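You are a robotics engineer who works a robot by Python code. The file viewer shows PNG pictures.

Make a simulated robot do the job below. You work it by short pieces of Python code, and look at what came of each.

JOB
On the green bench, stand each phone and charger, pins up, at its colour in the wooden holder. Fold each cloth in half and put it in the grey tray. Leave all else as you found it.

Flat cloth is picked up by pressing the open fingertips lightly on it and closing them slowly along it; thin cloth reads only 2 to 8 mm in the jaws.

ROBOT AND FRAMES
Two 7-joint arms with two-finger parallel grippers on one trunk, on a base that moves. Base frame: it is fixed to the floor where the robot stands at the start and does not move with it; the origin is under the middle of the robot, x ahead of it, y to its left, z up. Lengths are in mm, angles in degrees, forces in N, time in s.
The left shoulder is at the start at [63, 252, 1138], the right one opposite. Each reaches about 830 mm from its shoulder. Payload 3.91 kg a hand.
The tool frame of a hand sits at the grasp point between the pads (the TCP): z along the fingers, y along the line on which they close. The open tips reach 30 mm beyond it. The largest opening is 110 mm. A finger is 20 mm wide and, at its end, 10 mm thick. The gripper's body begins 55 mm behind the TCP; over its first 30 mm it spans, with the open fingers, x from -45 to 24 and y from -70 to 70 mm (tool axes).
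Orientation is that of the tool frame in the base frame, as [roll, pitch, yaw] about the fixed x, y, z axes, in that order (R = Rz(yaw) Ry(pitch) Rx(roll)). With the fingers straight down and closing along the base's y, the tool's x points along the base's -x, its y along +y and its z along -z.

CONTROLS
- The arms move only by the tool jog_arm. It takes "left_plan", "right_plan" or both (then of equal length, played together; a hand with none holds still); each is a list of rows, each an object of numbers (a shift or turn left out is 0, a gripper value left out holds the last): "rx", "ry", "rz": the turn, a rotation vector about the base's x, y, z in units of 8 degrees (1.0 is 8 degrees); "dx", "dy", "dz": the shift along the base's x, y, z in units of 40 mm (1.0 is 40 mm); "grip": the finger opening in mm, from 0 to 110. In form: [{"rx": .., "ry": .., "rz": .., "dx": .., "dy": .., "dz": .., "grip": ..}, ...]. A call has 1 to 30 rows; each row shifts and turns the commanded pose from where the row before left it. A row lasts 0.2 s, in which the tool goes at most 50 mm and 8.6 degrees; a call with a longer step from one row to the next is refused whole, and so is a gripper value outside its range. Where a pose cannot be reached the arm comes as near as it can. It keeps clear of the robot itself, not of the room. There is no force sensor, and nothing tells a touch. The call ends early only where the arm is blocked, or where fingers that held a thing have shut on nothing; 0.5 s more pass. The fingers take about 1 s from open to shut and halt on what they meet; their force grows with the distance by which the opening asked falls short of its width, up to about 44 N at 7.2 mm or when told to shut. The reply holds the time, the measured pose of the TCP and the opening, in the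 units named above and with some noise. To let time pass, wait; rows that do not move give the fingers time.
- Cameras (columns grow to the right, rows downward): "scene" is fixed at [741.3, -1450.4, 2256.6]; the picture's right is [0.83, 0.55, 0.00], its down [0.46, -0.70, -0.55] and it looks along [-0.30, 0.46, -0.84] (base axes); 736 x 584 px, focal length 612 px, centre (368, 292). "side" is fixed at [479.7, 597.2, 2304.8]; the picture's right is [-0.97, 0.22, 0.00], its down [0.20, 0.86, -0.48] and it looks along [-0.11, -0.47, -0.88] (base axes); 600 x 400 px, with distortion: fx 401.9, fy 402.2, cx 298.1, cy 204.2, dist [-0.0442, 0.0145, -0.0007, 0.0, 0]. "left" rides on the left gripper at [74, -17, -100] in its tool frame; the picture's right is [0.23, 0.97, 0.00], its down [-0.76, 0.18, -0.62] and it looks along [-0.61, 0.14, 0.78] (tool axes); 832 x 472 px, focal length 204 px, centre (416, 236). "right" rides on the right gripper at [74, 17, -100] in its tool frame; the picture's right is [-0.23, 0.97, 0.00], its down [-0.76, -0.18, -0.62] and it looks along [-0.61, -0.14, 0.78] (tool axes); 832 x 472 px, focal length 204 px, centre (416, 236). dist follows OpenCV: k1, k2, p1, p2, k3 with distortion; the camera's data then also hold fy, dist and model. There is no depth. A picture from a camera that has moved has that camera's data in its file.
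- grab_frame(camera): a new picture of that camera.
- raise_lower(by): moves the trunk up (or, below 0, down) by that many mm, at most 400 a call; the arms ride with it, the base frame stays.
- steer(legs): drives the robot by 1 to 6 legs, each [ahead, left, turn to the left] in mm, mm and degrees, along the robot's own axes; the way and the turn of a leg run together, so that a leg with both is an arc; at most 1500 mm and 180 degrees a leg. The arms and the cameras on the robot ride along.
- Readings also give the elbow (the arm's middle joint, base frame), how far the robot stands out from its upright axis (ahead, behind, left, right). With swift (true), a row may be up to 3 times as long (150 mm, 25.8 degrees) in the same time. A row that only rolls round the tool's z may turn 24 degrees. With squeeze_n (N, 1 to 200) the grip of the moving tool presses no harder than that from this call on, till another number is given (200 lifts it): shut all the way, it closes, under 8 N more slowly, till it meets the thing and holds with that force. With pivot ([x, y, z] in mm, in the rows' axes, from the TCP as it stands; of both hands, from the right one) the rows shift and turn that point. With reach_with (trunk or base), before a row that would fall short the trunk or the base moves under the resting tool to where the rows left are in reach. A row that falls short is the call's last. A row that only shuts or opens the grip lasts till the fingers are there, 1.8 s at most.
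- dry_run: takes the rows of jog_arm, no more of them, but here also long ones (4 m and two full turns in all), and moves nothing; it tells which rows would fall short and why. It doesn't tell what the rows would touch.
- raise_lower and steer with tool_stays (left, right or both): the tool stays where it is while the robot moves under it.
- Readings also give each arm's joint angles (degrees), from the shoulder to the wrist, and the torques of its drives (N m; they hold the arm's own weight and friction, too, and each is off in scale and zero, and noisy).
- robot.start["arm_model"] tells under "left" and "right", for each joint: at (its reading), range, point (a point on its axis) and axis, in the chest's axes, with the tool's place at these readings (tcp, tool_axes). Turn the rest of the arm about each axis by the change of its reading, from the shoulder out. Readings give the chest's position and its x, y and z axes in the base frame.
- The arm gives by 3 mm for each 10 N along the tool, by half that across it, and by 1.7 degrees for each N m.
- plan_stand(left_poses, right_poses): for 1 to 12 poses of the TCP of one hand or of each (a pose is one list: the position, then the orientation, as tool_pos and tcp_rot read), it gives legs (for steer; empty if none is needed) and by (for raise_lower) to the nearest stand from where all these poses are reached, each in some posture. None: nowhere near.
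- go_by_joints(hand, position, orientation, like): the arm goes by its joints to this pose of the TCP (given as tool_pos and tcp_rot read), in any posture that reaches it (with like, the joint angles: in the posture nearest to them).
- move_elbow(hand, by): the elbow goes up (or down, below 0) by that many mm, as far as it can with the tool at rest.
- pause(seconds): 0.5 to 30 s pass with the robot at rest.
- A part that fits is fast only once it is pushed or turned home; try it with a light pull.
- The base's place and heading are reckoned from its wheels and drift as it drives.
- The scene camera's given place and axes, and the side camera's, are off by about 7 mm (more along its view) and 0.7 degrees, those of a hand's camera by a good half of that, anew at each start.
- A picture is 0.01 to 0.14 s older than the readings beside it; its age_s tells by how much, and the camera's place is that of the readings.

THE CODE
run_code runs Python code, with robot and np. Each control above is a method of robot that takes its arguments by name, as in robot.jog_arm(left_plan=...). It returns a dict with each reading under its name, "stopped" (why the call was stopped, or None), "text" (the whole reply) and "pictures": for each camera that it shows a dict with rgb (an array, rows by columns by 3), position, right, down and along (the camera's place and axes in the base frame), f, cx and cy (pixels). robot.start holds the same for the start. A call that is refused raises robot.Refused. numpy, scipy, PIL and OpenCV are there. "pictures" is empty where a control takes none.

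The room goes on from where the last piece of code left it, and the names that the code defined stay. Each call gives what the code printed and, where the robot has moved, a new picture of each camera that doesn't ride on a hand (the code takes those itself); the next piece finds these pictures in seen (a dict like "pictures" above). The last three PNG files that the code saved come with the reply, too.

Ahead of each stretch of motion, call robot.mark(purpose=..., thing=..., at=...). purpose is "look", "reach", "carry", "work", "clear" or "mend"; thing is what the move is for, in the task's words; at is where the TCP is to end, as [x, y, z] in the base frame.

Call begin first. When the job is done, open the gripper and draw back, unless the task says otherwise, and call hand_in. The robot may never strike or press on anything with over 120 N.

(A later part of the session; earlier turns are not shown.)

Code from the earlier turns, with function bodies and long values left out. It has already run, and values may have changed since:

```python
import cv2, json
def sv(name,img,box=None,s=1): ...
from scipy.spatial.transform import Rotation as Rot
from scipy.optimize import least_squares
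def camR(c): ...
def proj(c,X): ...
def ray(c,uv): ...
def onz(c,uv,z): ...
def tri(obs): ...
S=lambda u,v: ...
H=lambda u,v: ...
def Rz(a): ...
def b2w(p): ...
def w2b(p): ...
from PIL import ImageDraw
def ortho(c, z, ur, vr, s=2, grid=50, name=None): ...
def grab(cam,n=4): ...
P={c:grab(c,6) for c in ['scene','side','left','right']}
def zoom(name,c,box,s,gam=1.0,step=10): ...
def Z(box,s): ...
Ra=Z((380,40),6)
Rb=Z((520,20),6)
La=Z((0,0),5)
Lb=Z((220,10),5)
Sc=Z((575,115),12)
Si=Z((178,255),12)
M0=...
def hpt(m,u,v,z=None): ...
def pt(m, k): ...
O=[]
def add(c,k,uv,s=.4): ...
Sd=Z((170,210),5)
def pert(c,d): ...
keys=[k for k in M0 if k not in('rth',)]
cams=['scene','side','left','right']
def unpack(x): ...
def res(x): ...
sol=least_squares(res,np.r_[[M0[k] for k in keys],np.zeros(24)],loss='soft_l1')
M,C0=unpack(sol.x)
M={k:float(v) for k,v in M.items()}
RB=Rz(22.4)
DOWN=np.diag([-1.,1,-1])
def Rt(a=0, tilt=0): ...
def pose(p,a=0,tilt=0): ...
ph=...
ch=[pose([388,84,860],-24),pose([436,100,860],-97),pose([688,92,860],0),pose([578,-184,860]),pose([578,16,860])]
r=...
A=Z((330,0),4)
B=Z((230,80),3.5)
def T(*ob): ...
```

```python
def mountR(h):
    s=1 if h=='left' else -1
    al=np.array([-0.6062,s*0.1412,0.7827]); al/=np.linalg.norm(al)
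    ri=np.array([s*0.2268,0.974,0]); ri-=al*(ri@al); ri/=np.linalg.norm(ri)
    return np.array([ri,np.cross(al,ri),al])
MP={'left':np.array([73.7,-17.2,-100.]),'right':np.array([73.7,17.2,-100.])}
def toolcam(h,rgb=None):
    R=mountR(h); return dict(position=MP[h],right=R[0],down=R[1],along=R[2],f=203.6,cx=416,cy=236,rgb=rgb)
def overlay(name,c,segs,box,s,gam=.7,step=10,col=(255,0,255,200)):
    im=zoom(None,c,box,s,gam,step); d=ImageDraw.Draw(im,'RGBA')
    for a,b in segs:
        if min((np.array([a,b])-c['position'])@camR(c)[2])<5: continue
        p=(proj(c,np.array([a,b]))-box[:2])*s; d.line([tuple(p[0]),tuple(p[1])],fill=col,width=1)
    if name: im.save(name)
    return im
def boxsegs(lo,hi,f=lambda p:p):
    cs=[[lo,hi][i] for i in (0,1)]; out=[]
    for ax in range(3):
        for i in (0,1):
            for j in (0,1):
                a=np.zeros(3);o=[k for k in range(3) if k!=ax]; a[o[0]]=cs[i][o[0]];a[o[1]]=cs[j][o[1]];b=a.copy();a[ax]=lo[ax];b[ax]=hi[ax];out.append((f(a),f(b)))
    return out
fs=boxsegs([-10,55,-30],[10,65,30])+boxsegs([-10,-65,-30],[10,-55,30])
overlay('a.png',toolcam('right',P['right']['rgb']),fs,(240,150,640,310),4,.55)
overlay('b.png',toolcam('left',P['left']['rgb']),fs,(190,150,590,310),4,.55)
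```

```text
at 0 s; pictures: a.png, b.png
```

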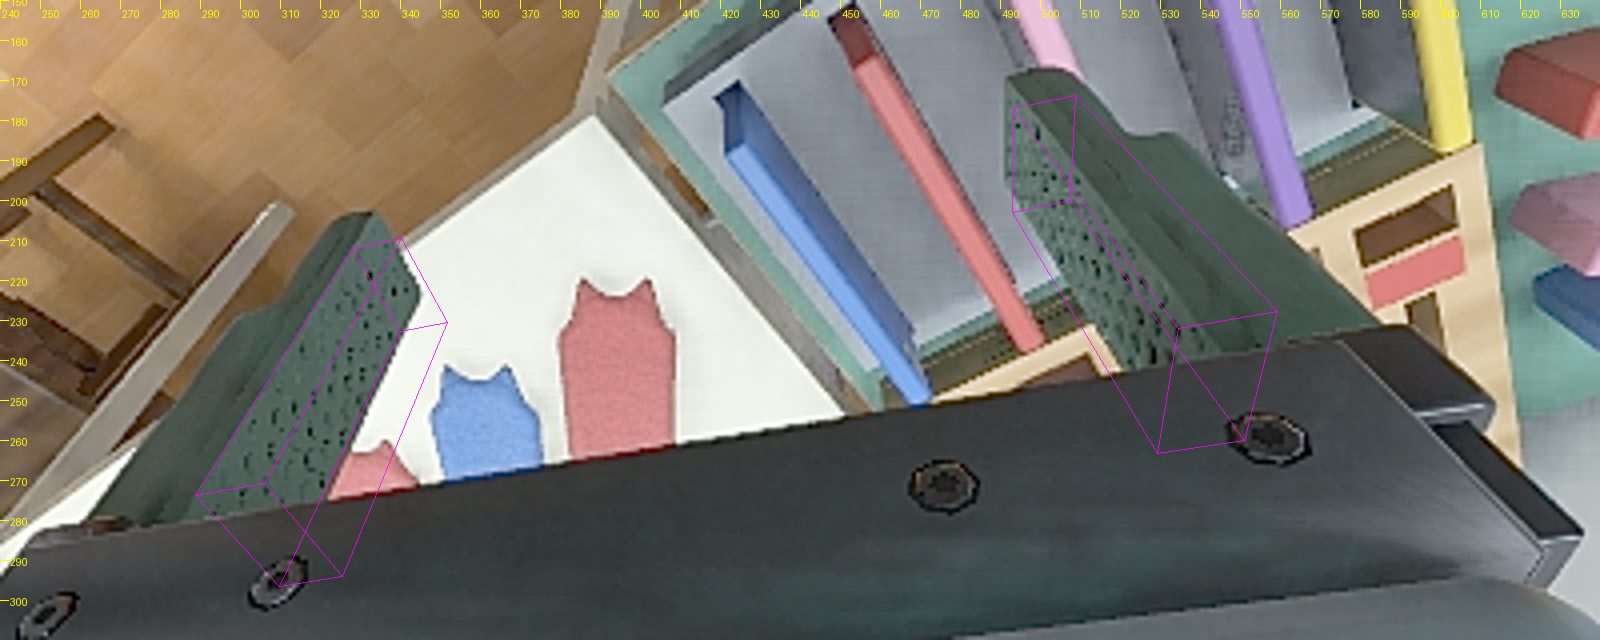

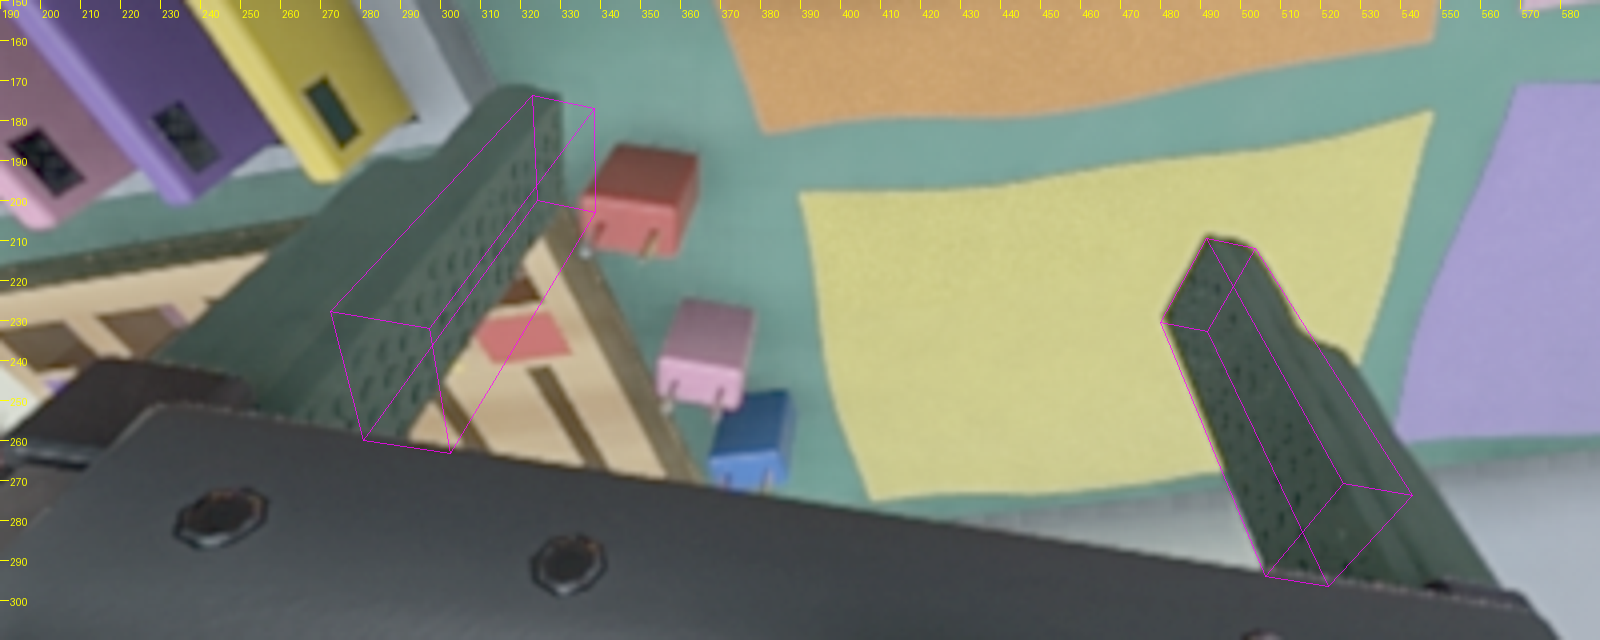

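```python
from scipy.spatial.transform import Slerp
LAST={}
def note(r):
    for h in('left','right'):
        if h+'_tool_pos' in r:
            LAST[h]=(np.array(r[h+'_tool_pos'],float),Rot.from_euler('xyz',r[h+'_tcp_rot'],degrees=True).as_matrix(),r[h+'_gripper_width'])
    LAST['r']=r; return r
def show(h):
    p,R,w=LAST[h]; e=Rot.from_matrix(RB.T@R@DOWN.T).as_euler('xyz',degrees=True)
    r=LAST['r']; print(h,'bench',w2b(p),'rot',np.round(e,2).tolist(),'w',w,'q',r.get(h+'_joint angles'),'elb',w2b(r[h+'_elbow']),'stopped',r['stopped'])
def arc_leg(d,turn):
    t=np.radians(turn)
    if abs(t)<1e-6: return [float(d[0]),float(d[1]),0.]
    V=np.array([[np.sin(t)/t,-(1-np.cos(t))/t],[(1-np.cos(t))/t,np.sin(t)/t]]); a=np.linalg.solve(V,d[:2]); return [float(a[0]),float(a[1]),float(turn)]
def mark(purpose,thing,p): robot.mark(purpose=purpose,thing=thing,at=[float(x) for x in b2w(p)])
V0=P
mark('reach','yellow phone',[465,99,1028])
leg=arc_leg(b2w([100,130,0]),22.3); print(leg)
r=note(robot.steer(legs=[leg])); print(r['text']); show('left'); show('right')
V1={c:grab(c,4) for c in ['scene','side','left','right']}
sv('l.png',V1['left']['rgb'],None,2); sv('r.png',V1['right']['rgb'],None,2)
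```

```text
[73.17779597388652, 147.9431395715188, 22.3]
time_s: 2.3
left_tool_pos: [269.9, 648.4, 1003.4]
left_tcp_rot: [-179.9, 0.0, -159.1]
left_gripper_width: 109.9
left_joint angles: [5.4, 115.3, 19.9, 125.1, 107.9, -74.1, 41.6]
left_joint torques: [8.47, 11.17, 6.63, -2.4, -0.01, -0.03, -0.01]
left_elbow: [-19.2, 727.1, 1269.0]
right_tool_pos: [393.7, 264.6, 1028.2]
right_tcp_rot: [-179.6, 0.0, -159.3]
right_gripper_width: 109.9
right_joint angles: [116.6, 18.3, -75.1, 117.7, -83.0, 103.5, -79.5]
right_joint torques: [16.15, 0.12, 8.61, -1.07, -0.03, -0.04, -0.08]
right_elbow: [522.1, -5.9, 1145.2]
trunk travel left (down, up): [-401.0, 113.0]
robot x, y, heading: [39.4, 164.7, 21.0]
stands out: [450.0, 290.0, 630.0, 390.0]
chest position: [84.4, 179.9, 1146.9]
chest axes: [[0.8347, 0.3188, -0.4491], [-0.357, 0.9341, -0.0004], [0.4194, 0.1607, 0.8935]]
left bench [ 496.6  496.6 1003.4] rot [-0.1, 0.0, -1.5] w 109.9 q [5.4, 115.3, 19.9, 125.1, 107.9, -74.1, 41.6] elb [ 259.3  679.6 1269. ] stopped None
right bench [ 464.8   94.6 1028.2] rot [-0.4, 0.0, -1.7] w 109.9 q [116.6, 18.3, -75.1, 117.7, -83.0, 103.5, -79.5] elb [ 480.5 -204.4 1145.2] stopped None
at 2 s; pictures: scene, side, l.png, r.png
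```

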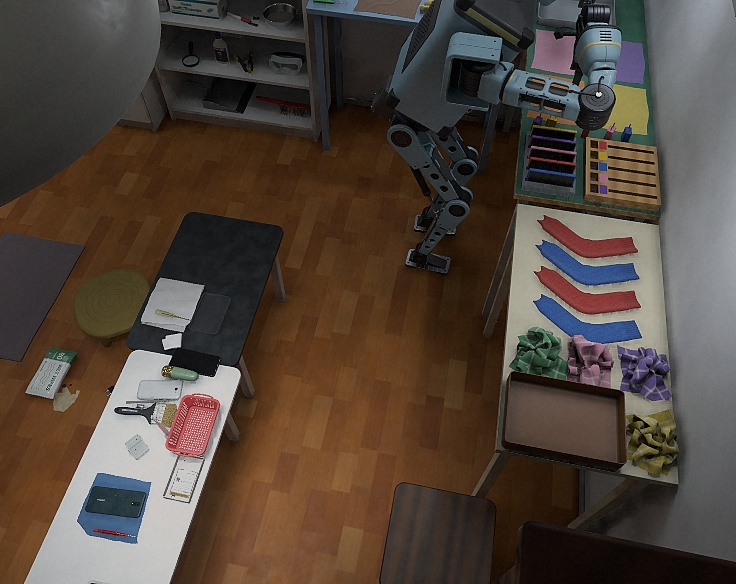

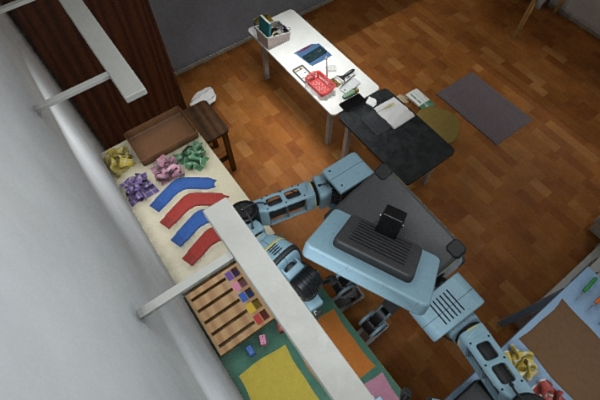

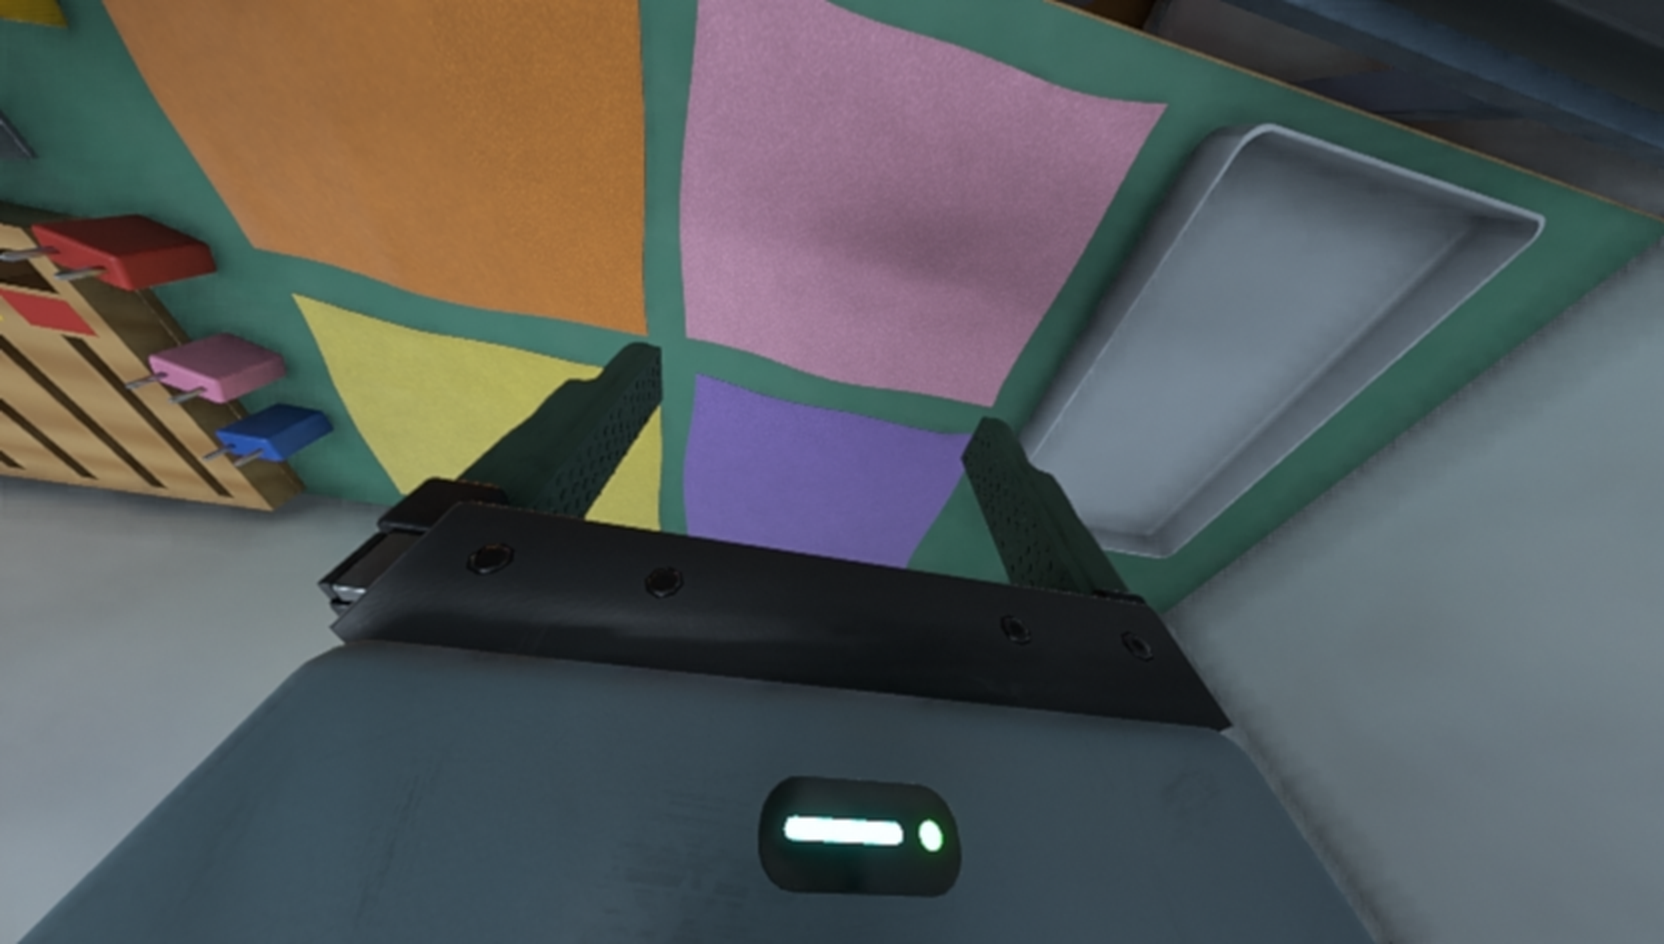

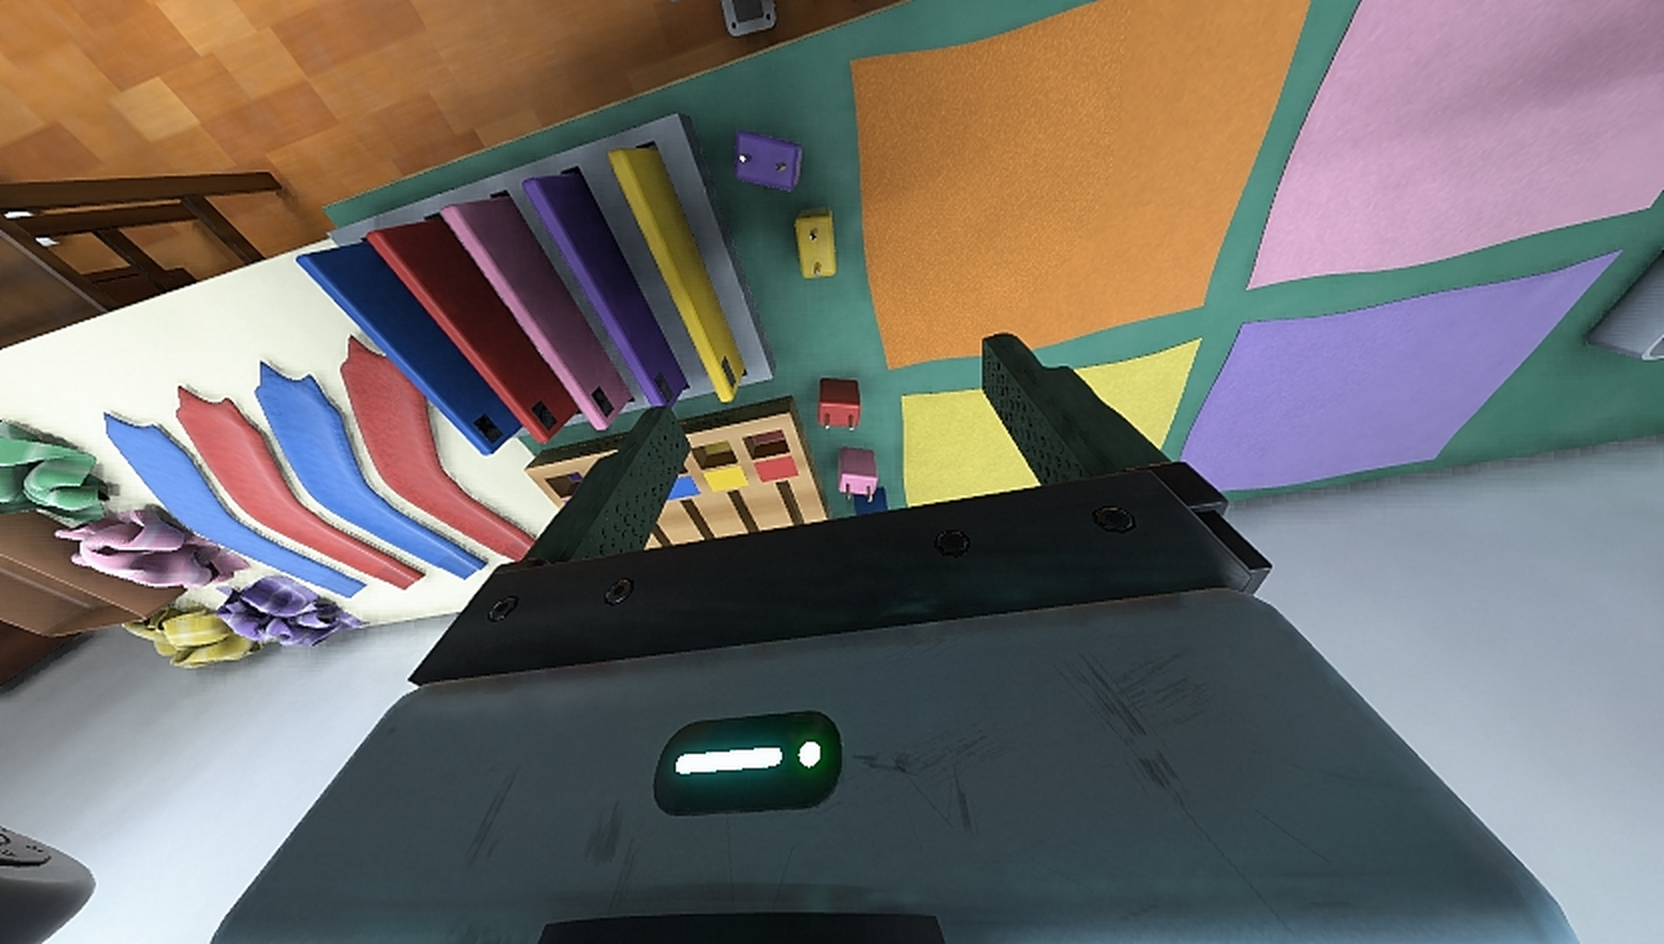

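```python
def rect(u0,u1,v0,v1,z): 
    c=[np.array(p,float) for p in [(u0,v0,z),(u1,v0,z),(u1,v1,z),(u0,v1,z)]]; return [(c[i],c[(i+1)%4]) for i in range(4)]
def model_segs(m):
    s=rect(m['ru0'],m['ru1'],m['rv0'],m['rv1'],m['rz'])+rect(m['hu0'],m['hu1'],m['hv0'],m['hv1'],m['hz'])
    for i in range(5):
        v=m['rsv']+m['rp']*i; s+=rect(m['rsu0'],m['rsu1'],v+m['rsw']/2,v-m['rsw']/2,m['rz'])
        v=m['hv']+m['hp']*i
        for q in 'pcs': s+=rect(m[q+'u0'],m[q+'u1'],v+m[q+'w']/2,v-m[q+'w']/2,m['hz'])
    return s
W=lambda segs:[(b2w(a),b2w(b)) for a,b in segs]
overlay('a.png',V1['right'],W(model_segs(M)),(140,40,460,280),5)
ortho(V1['left'],802,(280,880),(0,1100),1.5,name='b.png')
ortho(V1['left'],845,(280,780),(600,1000),2.5,name='c.png')
for c in ['left','right']: print((V1[c]['position']-LAST[c][0])@LAST[c][1])
```

```text
[  73.3  -17.6 -100. ]
[  73.8   17.6 -100.6]
at 2 s; pictures: a.png, b.png, c.png
```

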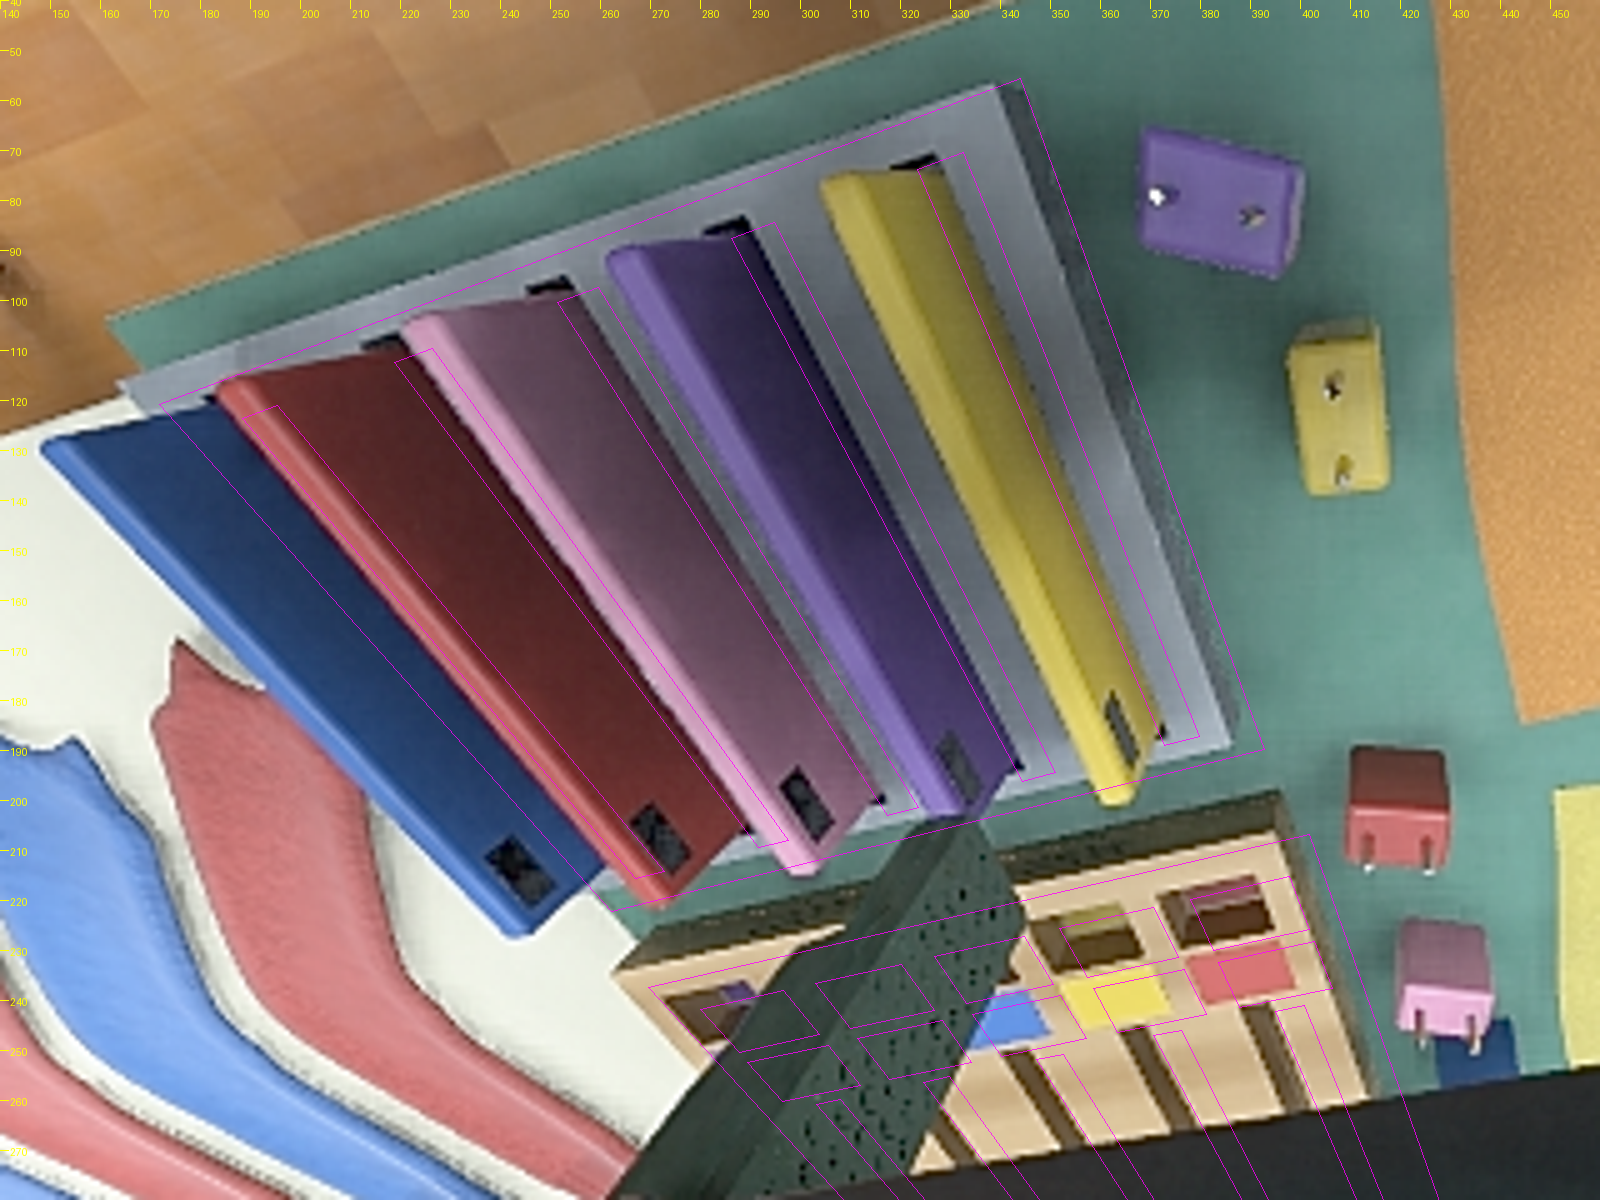

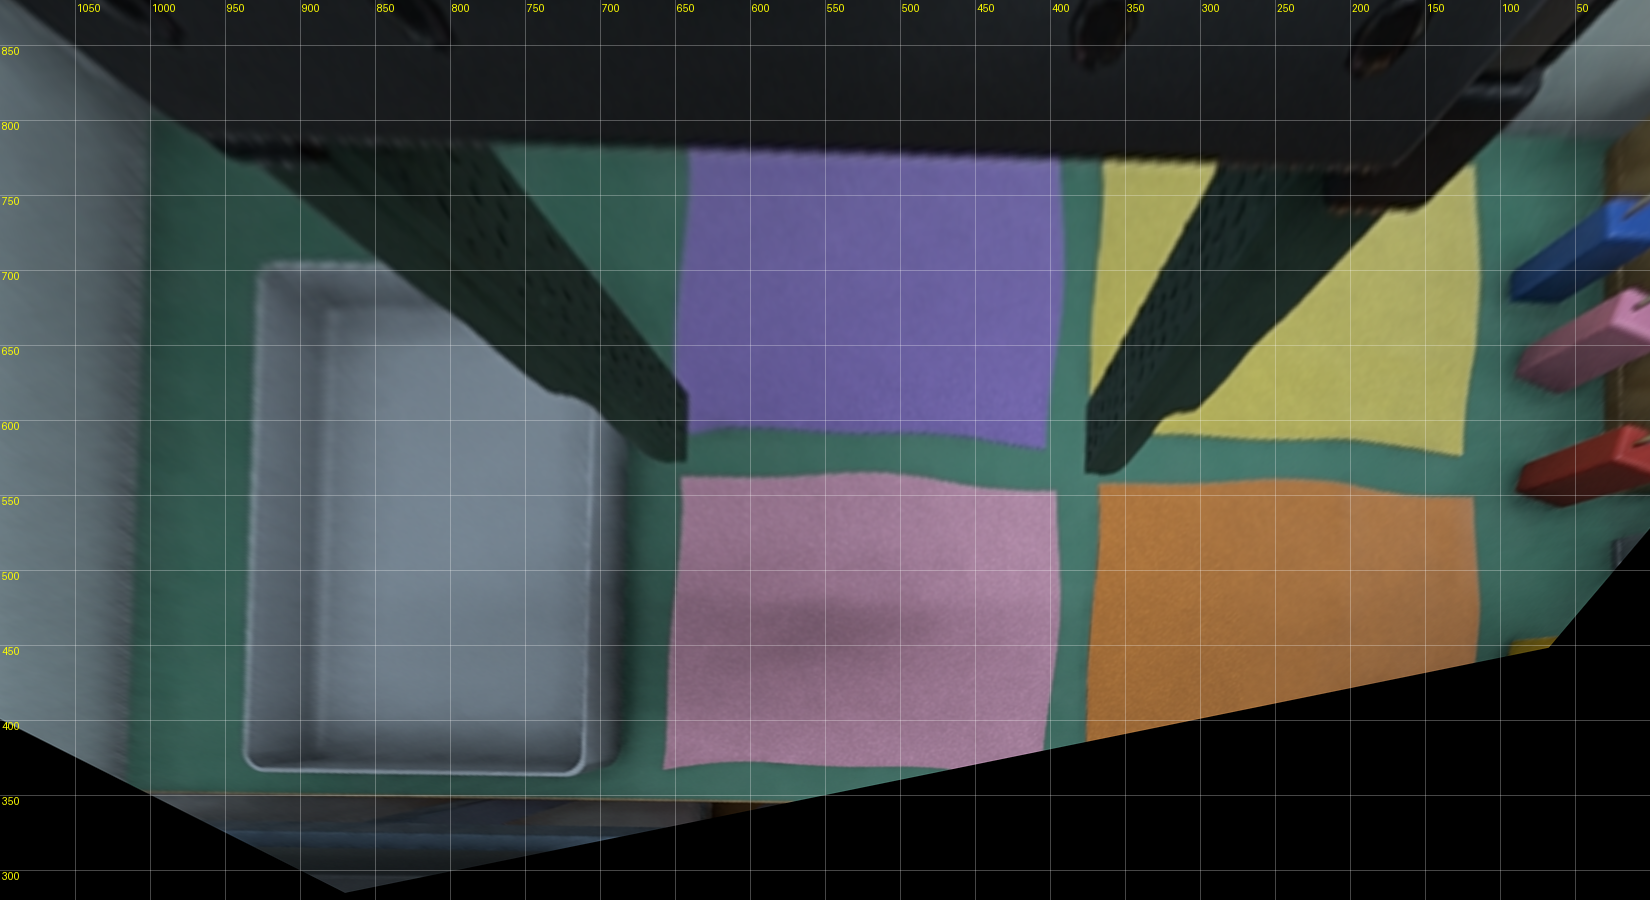

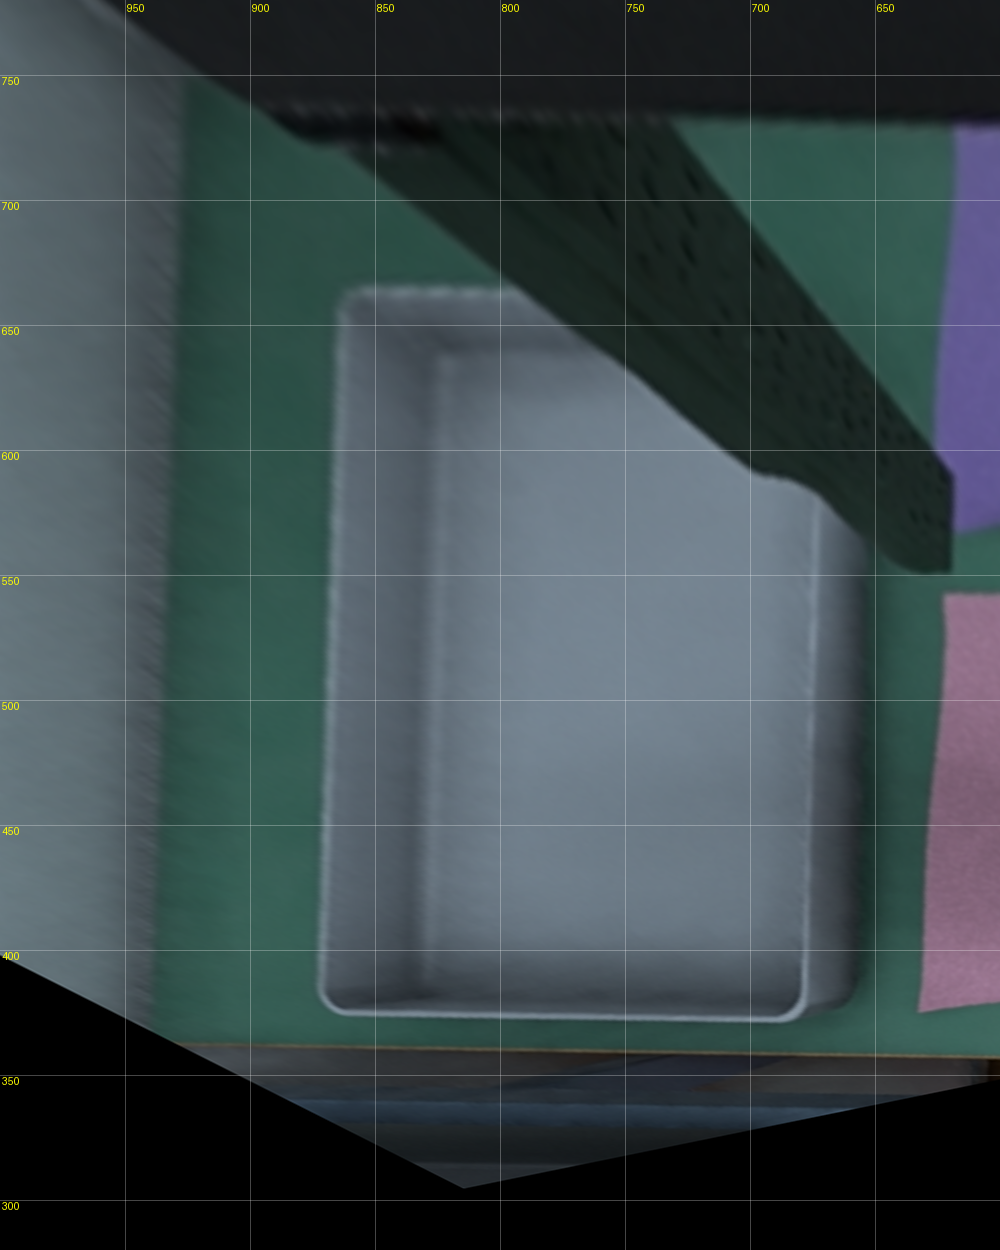

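```python
from scipy.ndimage import map_coordinates
from scipy.sparse import lil_matrix
OB=np.zeros(3)
def b2w(p): return np.asarray(p,float)@RB.T+OB
def w2b(p): return (np.asarray(p,float)-OB)@RB
MP={'left':np.array([73.5,-17.5,-100.2]),'right':np.array([73.7,17.5,-100.3])}
def toolpose(c):
    h=c['name']; R=camR(c).T@mountR(h); return c['position']-R@MP[h],R
def mkcam(pos,R,c): 
    c2=dict(c); c2['position']=np.asarray(pos); c2['right'],c2['down'],c2['along']=R; return c2
def edges_model(m):
    # (a,b,tag) in bench frame
    E=[]
    def R4(u0,u1,v0,v1,z,tag,f=None):
        for j,(a,b) in enumerate(rect(u0,u1,v0,v1,z)):
            if f: a,b=f(m,*a),f(m,*b)
            E.append((a,b,tag+(j,)))
    R4(m['ru0'],m['ru1'],m['rv0'],m['rv1'],m['rz'],('rack',0)); R4(m['hu0'],m['hu1'],m['hv0'],m['hv1'],m['hz'],('hold',0),hpt)
    for i in range(5):
        v=m['rsv']+m['rp']*i; R4(m['rsu0'],m['rsu1'],v+m['rsw']/2,v-m['rsw']/2,m['rz'],('rslot',i))
        v=m['hv']+m['hp']*i
        for q in 'pcs': R4(m[q+'u0'],m[q+'u1'],v+m[q+'w']/2,v-m[q+'w']/2,m['hz'],(q,i),hpt)
    return E
COL=['red','yellow','blue','pink','purple']; RACK=['yellow','purple','pink','red','blue']
STATE={('ph',n):'rack' for n in COL}; STATE.update({('ch',n):'table' for n in COL})
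def occluders(m,st):
    B=[]
    for n in COL:
        s=st[('ph',n)]
        if s=='rack': B.append((np.array([(m['rsu0']+m['rsu1'])/2,m['rsv']+m['rp']*RACK.index(n),m['rz']+25]),np.eye(3),np.array([75,8.5,26])))
        if s=='holder': B.append((np.array([(m['su0']+m['su1'])/2,m['hv']+m['hp']*COL.index(n),m['hz']+22]),np.eye(3),np.array([75,8.5,24])))
        s=st[('ch',n)]
        if s=='table': B.append((np.array([m[n+'_u'],m[n+'_v'],835]),Rz(m[n+'_a']),np.array([13,20,34])))
        if s=='holder': B.append((np.array([(m['pu0']+m['pu1'])/2,m['hv']+m['hp']*COL.index(n),m['hz']+18]),np.eye(3),np.array([14,21,22])))
    return B
def hit(o,X,box):
    c,R,h=box; o2=(o-c)@R; d=(X-o)@R; d=np.where(np.abs(d)<1e-9,1e-9,d)
    t0=(-h-o2)/d; t1=(h-o2)/d; lo=np.minimum(t0,t1).max(1); hi=np.maximum(t0,t1).min(1); return (lo<hi)&(lo<1)&(hi>0)
def grip_boxes(w,held=None):
    I=np.eye(3); B=[]
    for s in(1,-1):
        B+=[(np.array([1,s*(w/2+6),-10]),I,np.array([17,11,45])),(np.array([1,s*(w/2+12),-30]),I,np.array([17,16,40]))]
    B.append((np.array([-10,0,-75]),I,np.array([37,85,24])))
    if held is not None: B.append(held)
    return B
def measure(cb,view,m,rad=3,step=5,thr=6):
    # cb: camera in bench frame
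    img=cv2.GaussianBlur(view['rgb'].astype(np.float32),(0,0),.5); img=255*(img/255)**1.5
    out=[]; o=cb['position']; h=view['name']
    occ=occluders(m,view['st'])
    if h in('left','right'):
        Rtb=camR(cb).T@mountR(h); pt_=o-Rtb@MP[h]
        occ+=[(pt_+Rtb@c,Rtb@R,hh) for c,R,hh in grip_boxes(view['w'],view.get('held'))]
    for ei,(a,b,tag) in enumerate(edges_model(m)):
        if min((np.array([a,b])-o)@camR(cb)[2])<15: continue
        pa,pb=proj(cb,np.array([a,b])); L=np.linalg.norm(pb-pa)
        if L<6: continue
        n=int(min(max(1,(L-5)//step),14)); ts=(2.5+(np.arange(n)+.5)/n*(L-5))/L
        X=a+ts[:,None]*(b-a); vis=np.ones(n,bool)
        for bx in occ: vis&=~hit(o,X+[0,0,.3],bx)
        uv=proj(cb,X); tg=(pb-pa)/L; nr=np.array([-tg[1],tg[0]])
        vis&=(uv[:,0]>6)&(uv[:,0]<img.shape[1]-6)&(uv[:,1]>6)&(uv[:,1]<img.shape[0]-6)
        ss=np.arange(-rad-.5,rad+.51,.25)
        for t,p in zip(ts[vis],uv[vis]):
            G=p+ss[:,None,None]*nr+np.linspace(-1.5,1.5,4)[None,:,None]*tg-.5
            pr=np.stack([map_coordinates(img[...,k],[G[...,1],G[...,0]],order=1).mean(1) for k in range(3)],-1)
            g=np.linalg.norm(pr[4:]-pr[:-4],axis=1); s2=ss[2:-2]; k=np.argmax(g*np.exp(-(s2/(1.5*rad))**2))
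            while 0<k<len(g)-1 and (g[k+1]>g[k] or g[k-1]>g[k]): k+=1 if g[k+1]>g[k] else -1
            if k in(0,len(g)-1) or g[k]<thr: continue
            lo,hi=max(0,k-3),min(len(g),k+4); wv=np.maximum(g[lo:hi]-.6*g[k],0); s=(wv*s2[lo:hi]).sum()/wv.sum()
            out.append((ei,t,*(p+s*nr),*nr))
    return np.array(out).reshape(-1,6)
def edge_res(cb,ms,EA,EB):
    i=ms[:,0].astype(int); X=EA[i]+ms[:,1:2]*(EB[i]-EA[i]); return ((proj(cb,X)-ms[:,2:4])*ms[:,4:6]).sum(1)
def EAB(m):
    E=edges_model(m); return np.array([e[0] for e in E]),np.array([e[1] for e in E])
def camb(c): return mkcam(w2b(c['position']),camR(c)@RB,c)
def fitview(view,cb,m,rads=(4,3,2,2),sp=(6,6,6,1,1,1)):
    EA,EB=EAB(m); x=np.zeros(6)
    for rad in rads:
        ms=measure(pert(cb,x),view,m,rad)
        x=least_squares(lambda x:np.r_[edge_res(pert(cb,x),ms,EA,EB)/.4,x/np.array(sp)],x,loss='cauchy').x
    c=pert(cb,x); e=edge_res(c,ms,EA,EB); return c,x,ms,e
for h in('left','right'):
    for V in(V0,V1): V[h]['st']=dict(STATE); V[h]['w']=110
for V in(V0,V1):
    for h in('scene','side'): V[h]['st']=dict(STATE)
cb=pert(camb(V1['right']),np.array([0,11,0,0,0,.5]))
c1,x,ms,e=fitview(V1['right'],cb,M); print(x,len(ms),np.median(np.abs(e)),c1['position'],camb(V1['right'])['position'])
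im=overlay(None,c1,model_segs(M),(140,40,460,280),5); d=ImageDraw.Draw(im)
for q in ms: 
    p=(q[2:4]-[140,40])*5; d.ellipse([p[0]-2,p[1]-2,p[0]+2,p[1]+2],fill=(0,255,0))
im.save('a.png')
```

```text
[ 3.8 -4.5  6.2  0.3  0.7  0.8] 80 0.13325679186744288 [ 395.4  121.6 1134.9] [ 391.6  115.1 1128.7]
at 2 s; pictures: a.png
```

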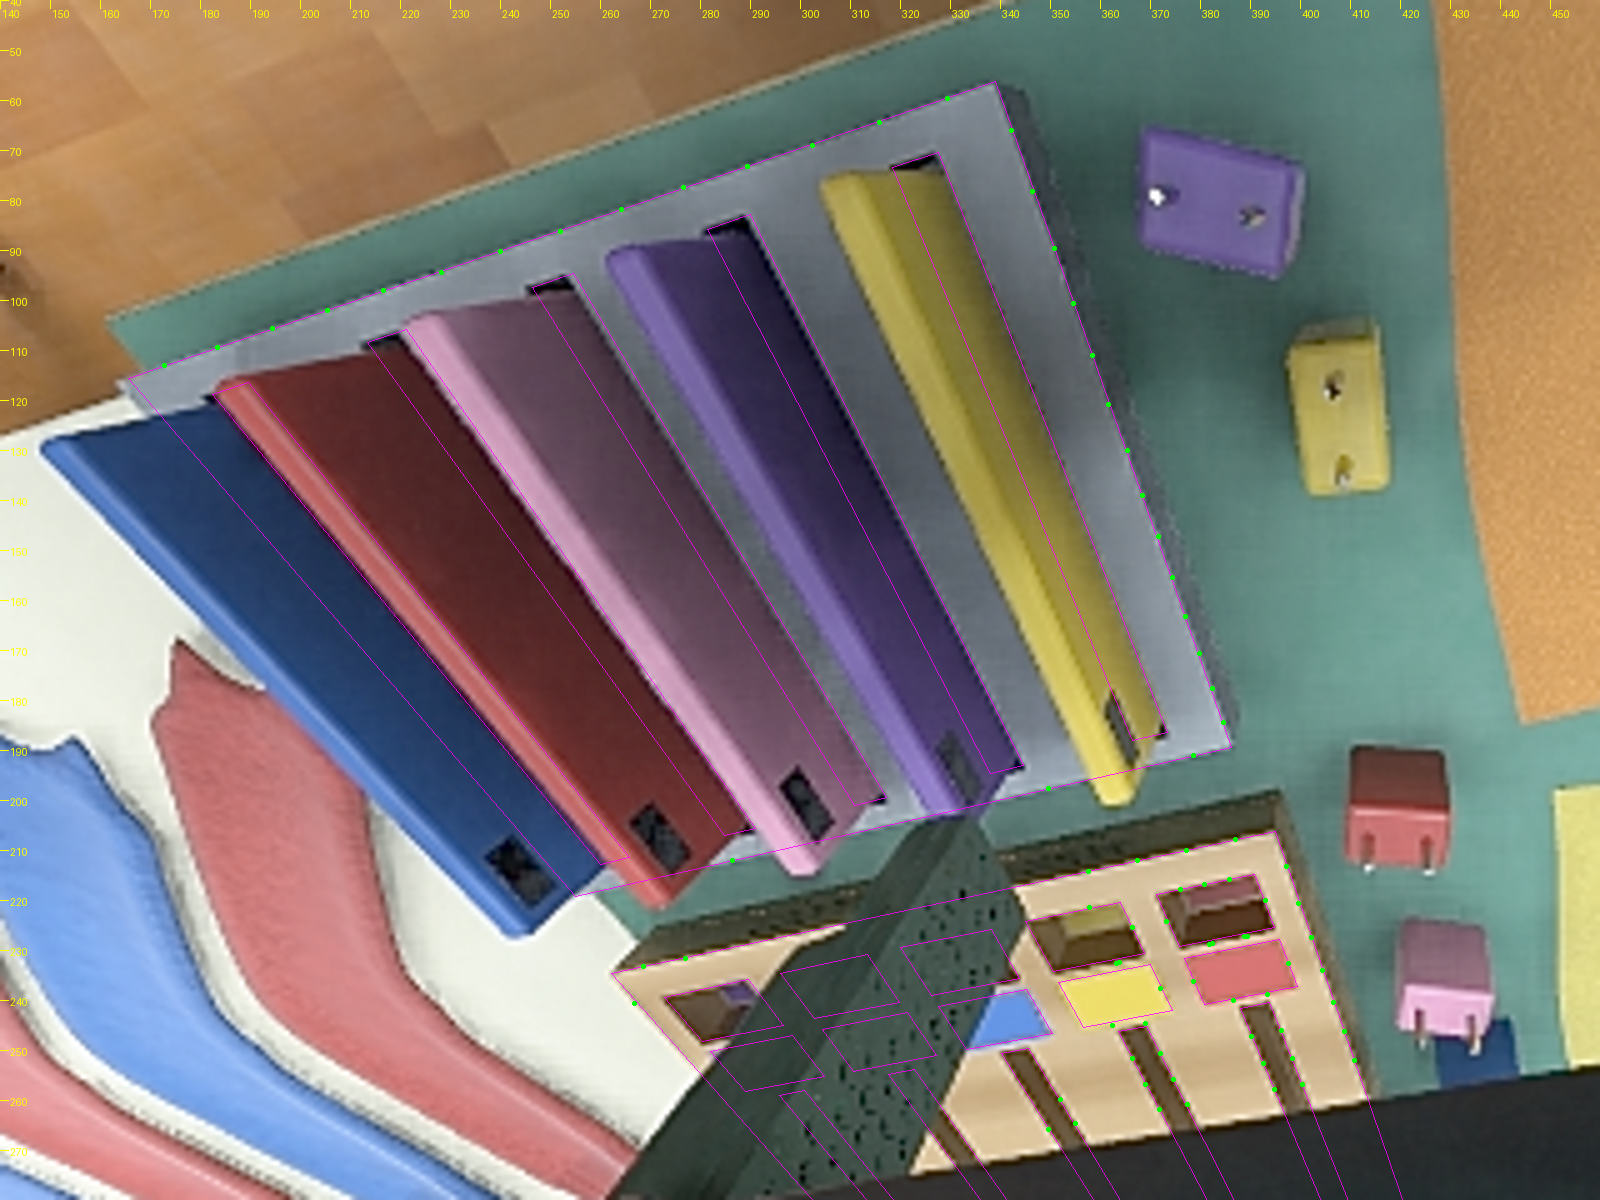

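```python
RB=Rz(21.4); OB=np.zeros(3); OB=V1['right']['position']-RB@np.array([396,122.9,V1['right']['position'][2]])
CMD={h:(LAST[h][0].copy(),LAST[h][1].copy(),110.) for h in('left','right')}
def WP(p,R=None,g=None,v=42,r=30): return dict(p=b2w(p),R=R,g=g,v=v,r=r)
def build(start,wps,acc=14,wmax=7.8,v0=0):
    ps=[start[0]]+[w['p'] for w in wps]; Rs=[start[1]]; gs=[start[2]]
    for w in wps: Rs.append(Rs[-1] if w['R'] is None else w['R']); gs.append(gs[-1] if w['g'] is None else w['g'])
    n=len(wps); L=[np.linalg.norm(ps[i+1]-ps[i]) for i in range(n)]
    lin=lambda t:(lambda i:ps[i]+(t-i)*(ps[i+1]-ps[i]))(min(int(t),n-1))
    T=np.linspace(0,n,n*200+1); Pp=np.array([lin(t) for t in T])
    for i in range(1,n):
        r=wps[i-1]['r']
        if r<=0 or L[i-1]<1e-3 or L[i]<1e-3: continue
        a=min(r/L[i-1],.5); b=min(r/L[i],.5); A=lin(i-a);Bq=lin(i+b); k=np.where((T>=i-a)&(T<=i+b))[0]
        s=np.where(T[k]<i,.5*(T[k]-(i-a))/a,.5+.5*(T[k]-i)/b)[:,None]; Pp[k]=(1-s)**2*A+2*s*(1-s)*ps[i]+s*s*Bq
    sl=Slerp(np.arange(n+1),Rot.from_matrix(np.array(Rs))); RR=sl(T)
    dp=np.linalg.norm(np.diff(Pp,axis=0),axis=1); da=np.degrees((RR[1:]*RR[:-1].inv()).magnitude())
    seg=np.minimum((T[:-1]+1e-9).astype(int),n-1); vm=np.array([wps[i]['v'] for i in seg],float)
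    ds=np.maximum(np.maximum(dp,da*42/wmax),1e-6); vlim=np.minimum(np.where(dp>1e-9,vm*ds/np.maximum(dp,1e-9),42),42)
    tg=np.diff(Pp,axis=0)/np.maximum(dp,1e-9)[:,None]; kap=np.linalg.norm(np.diff(tg,axis=0),axis=1)/np.maximum(dp[1:],1e-3)
    vlim[1:]=np.minimum(vlim[1:],np.maximum(np.sqrt(1.6*acc/np.maximum(kap,1e-9)),8))
    v=np.r_[vlim,2.]; v[0]=min(v[0],max(v0,4))
    for i in range(1,len(v)): v[i]=min(v[i],np.sqrt(v[i-1]**2+2*acc*ds[i-1]))
    for i in range(len(v)-2,-1,-1): v[i]=min(v[i],np.sqrt(v[i+1]**2+2*acc*ds[i]))
    tt=np.r_[0,np.cumsum(2*ds/(v[1:]+v[:-1]))]; N=max(1,int(np.ceil(tt[-1]-1e-6)))
    tk=np.interp(np.linspace(0,tt[-1],N+1),tt,T)
    return [(np.array([np.interp(t,T,Pp[:,j]) for j in range(3)]),sl(t).as_matrix(),float(np.interp(t,np.arange(n+1),gs))) for t in tk]
def torows(ps,grip=True):
    rows=[]
    for a,b in zip(ps[:-1],ps[1:]):
        d=(b[0]-a[0])/40; w=np.degrees(Rot.from_matrix(b[1]@a[1].T).as_rotvec())/8
        row=dict(dx=d[0],dy=d[1],dz=d[2],rx=w[0],ry=w[1],rz=w[2]); row={k:round(float(x),5) for k,x in row.items()}
        if abs(b[2]-a[2])>1e-6: row['grip']=round(b[2],1)
        rows.append(row)
    return rows
def play(plans,dry=False,**kw):
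    n=max(len(p) for p in plans.values()); plans={h:p+[p[-1]]*(n-len(p)) for h,p in plans.items()}
    if dry: return robot.dry_run(**{h+'_plan':torows(p)[:30] for h,p in plans.items()})['text']
    for i in range(0,n-1,30):
        r=note(robot.jog_arm(**{h+'_plan':torows(p[i:i+31]) for h,p in plans.items()},**kw))
        for h,p in plans.items(): CMD[h]=p[min(i+30,n-1)]
        if r['stopped']:
            print('STOPPED',r['text'])
            for h in plans: CMD[h]=(LAST[h][0].copy(),LAST[h][1].copy(),CMD[h][2])
            break
    for h in plans: print('rows',n-1,'t',r['time_s'],'err',w2b(LAST[h][0])-w2b(CMD[h][0]),end=' '); show(h)
    return r
def go(h,wps,dry=False,**kw): return play({h:build(CMD[h],wps)},dry,**kw)
def grip(h,g,**kw):
    r=note(robot.jog_arm(**{h+'_plan':[dict(grip=float(g))]},**kw)); CMD[h]=(CMD[h][0],CMD[h][1],float(g)); show(h); return r
VIEWS=[]
def look(h,n=4,held=None):
    c=grab(h,n); c['st']=dict(STATE); c['w']=LAST[h][2]; c['held']=held; c['tool']=LAST[h]; c['q']=LAST['r'][h+'_joint angles']; VIEWS.append(c); return c
V1['right']['tool']=LAST['right']; VIEWS.append(V1['right'])
wps=[WP([440,22,975],Rt(),45),WP([438,15.5,925],Rt(),34)]
print(go('right',wps,dry=True))
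mark('reach','yellow phone',[438,15.5,925])
r=go('right',wps); c=look('right'); sv('r.png',c['rgb'],None,2)
c2,x,ms,e=fitview(c,pert(camb(c),np.array([-.6,-1.3,5,.4,.4,.3])),M); print(len(ms),np.median(np.abs(e)),c2['position']-camb(c)['position'])
overlay('a.png',c2,model_segs(M),(240,10,600,290),4.5)
```

```text
every row is in reach
rows 7 t 4.2 err [-0.4 -0.2 -0.2] right bench [437.6  15.3 924.8] rot [-0.2, -0.1, 0.1] w 35.7 q [109.4, 36.8, -87.7, 134.9, -95.7, 92.8, -82.7] elb [ 446.8 -292.  1103. ] stopped None
22 0.07204783657923738 [-2.9 -1.3  6.8]
at 4 s; pictures: scene, side, r.png, a.png
```

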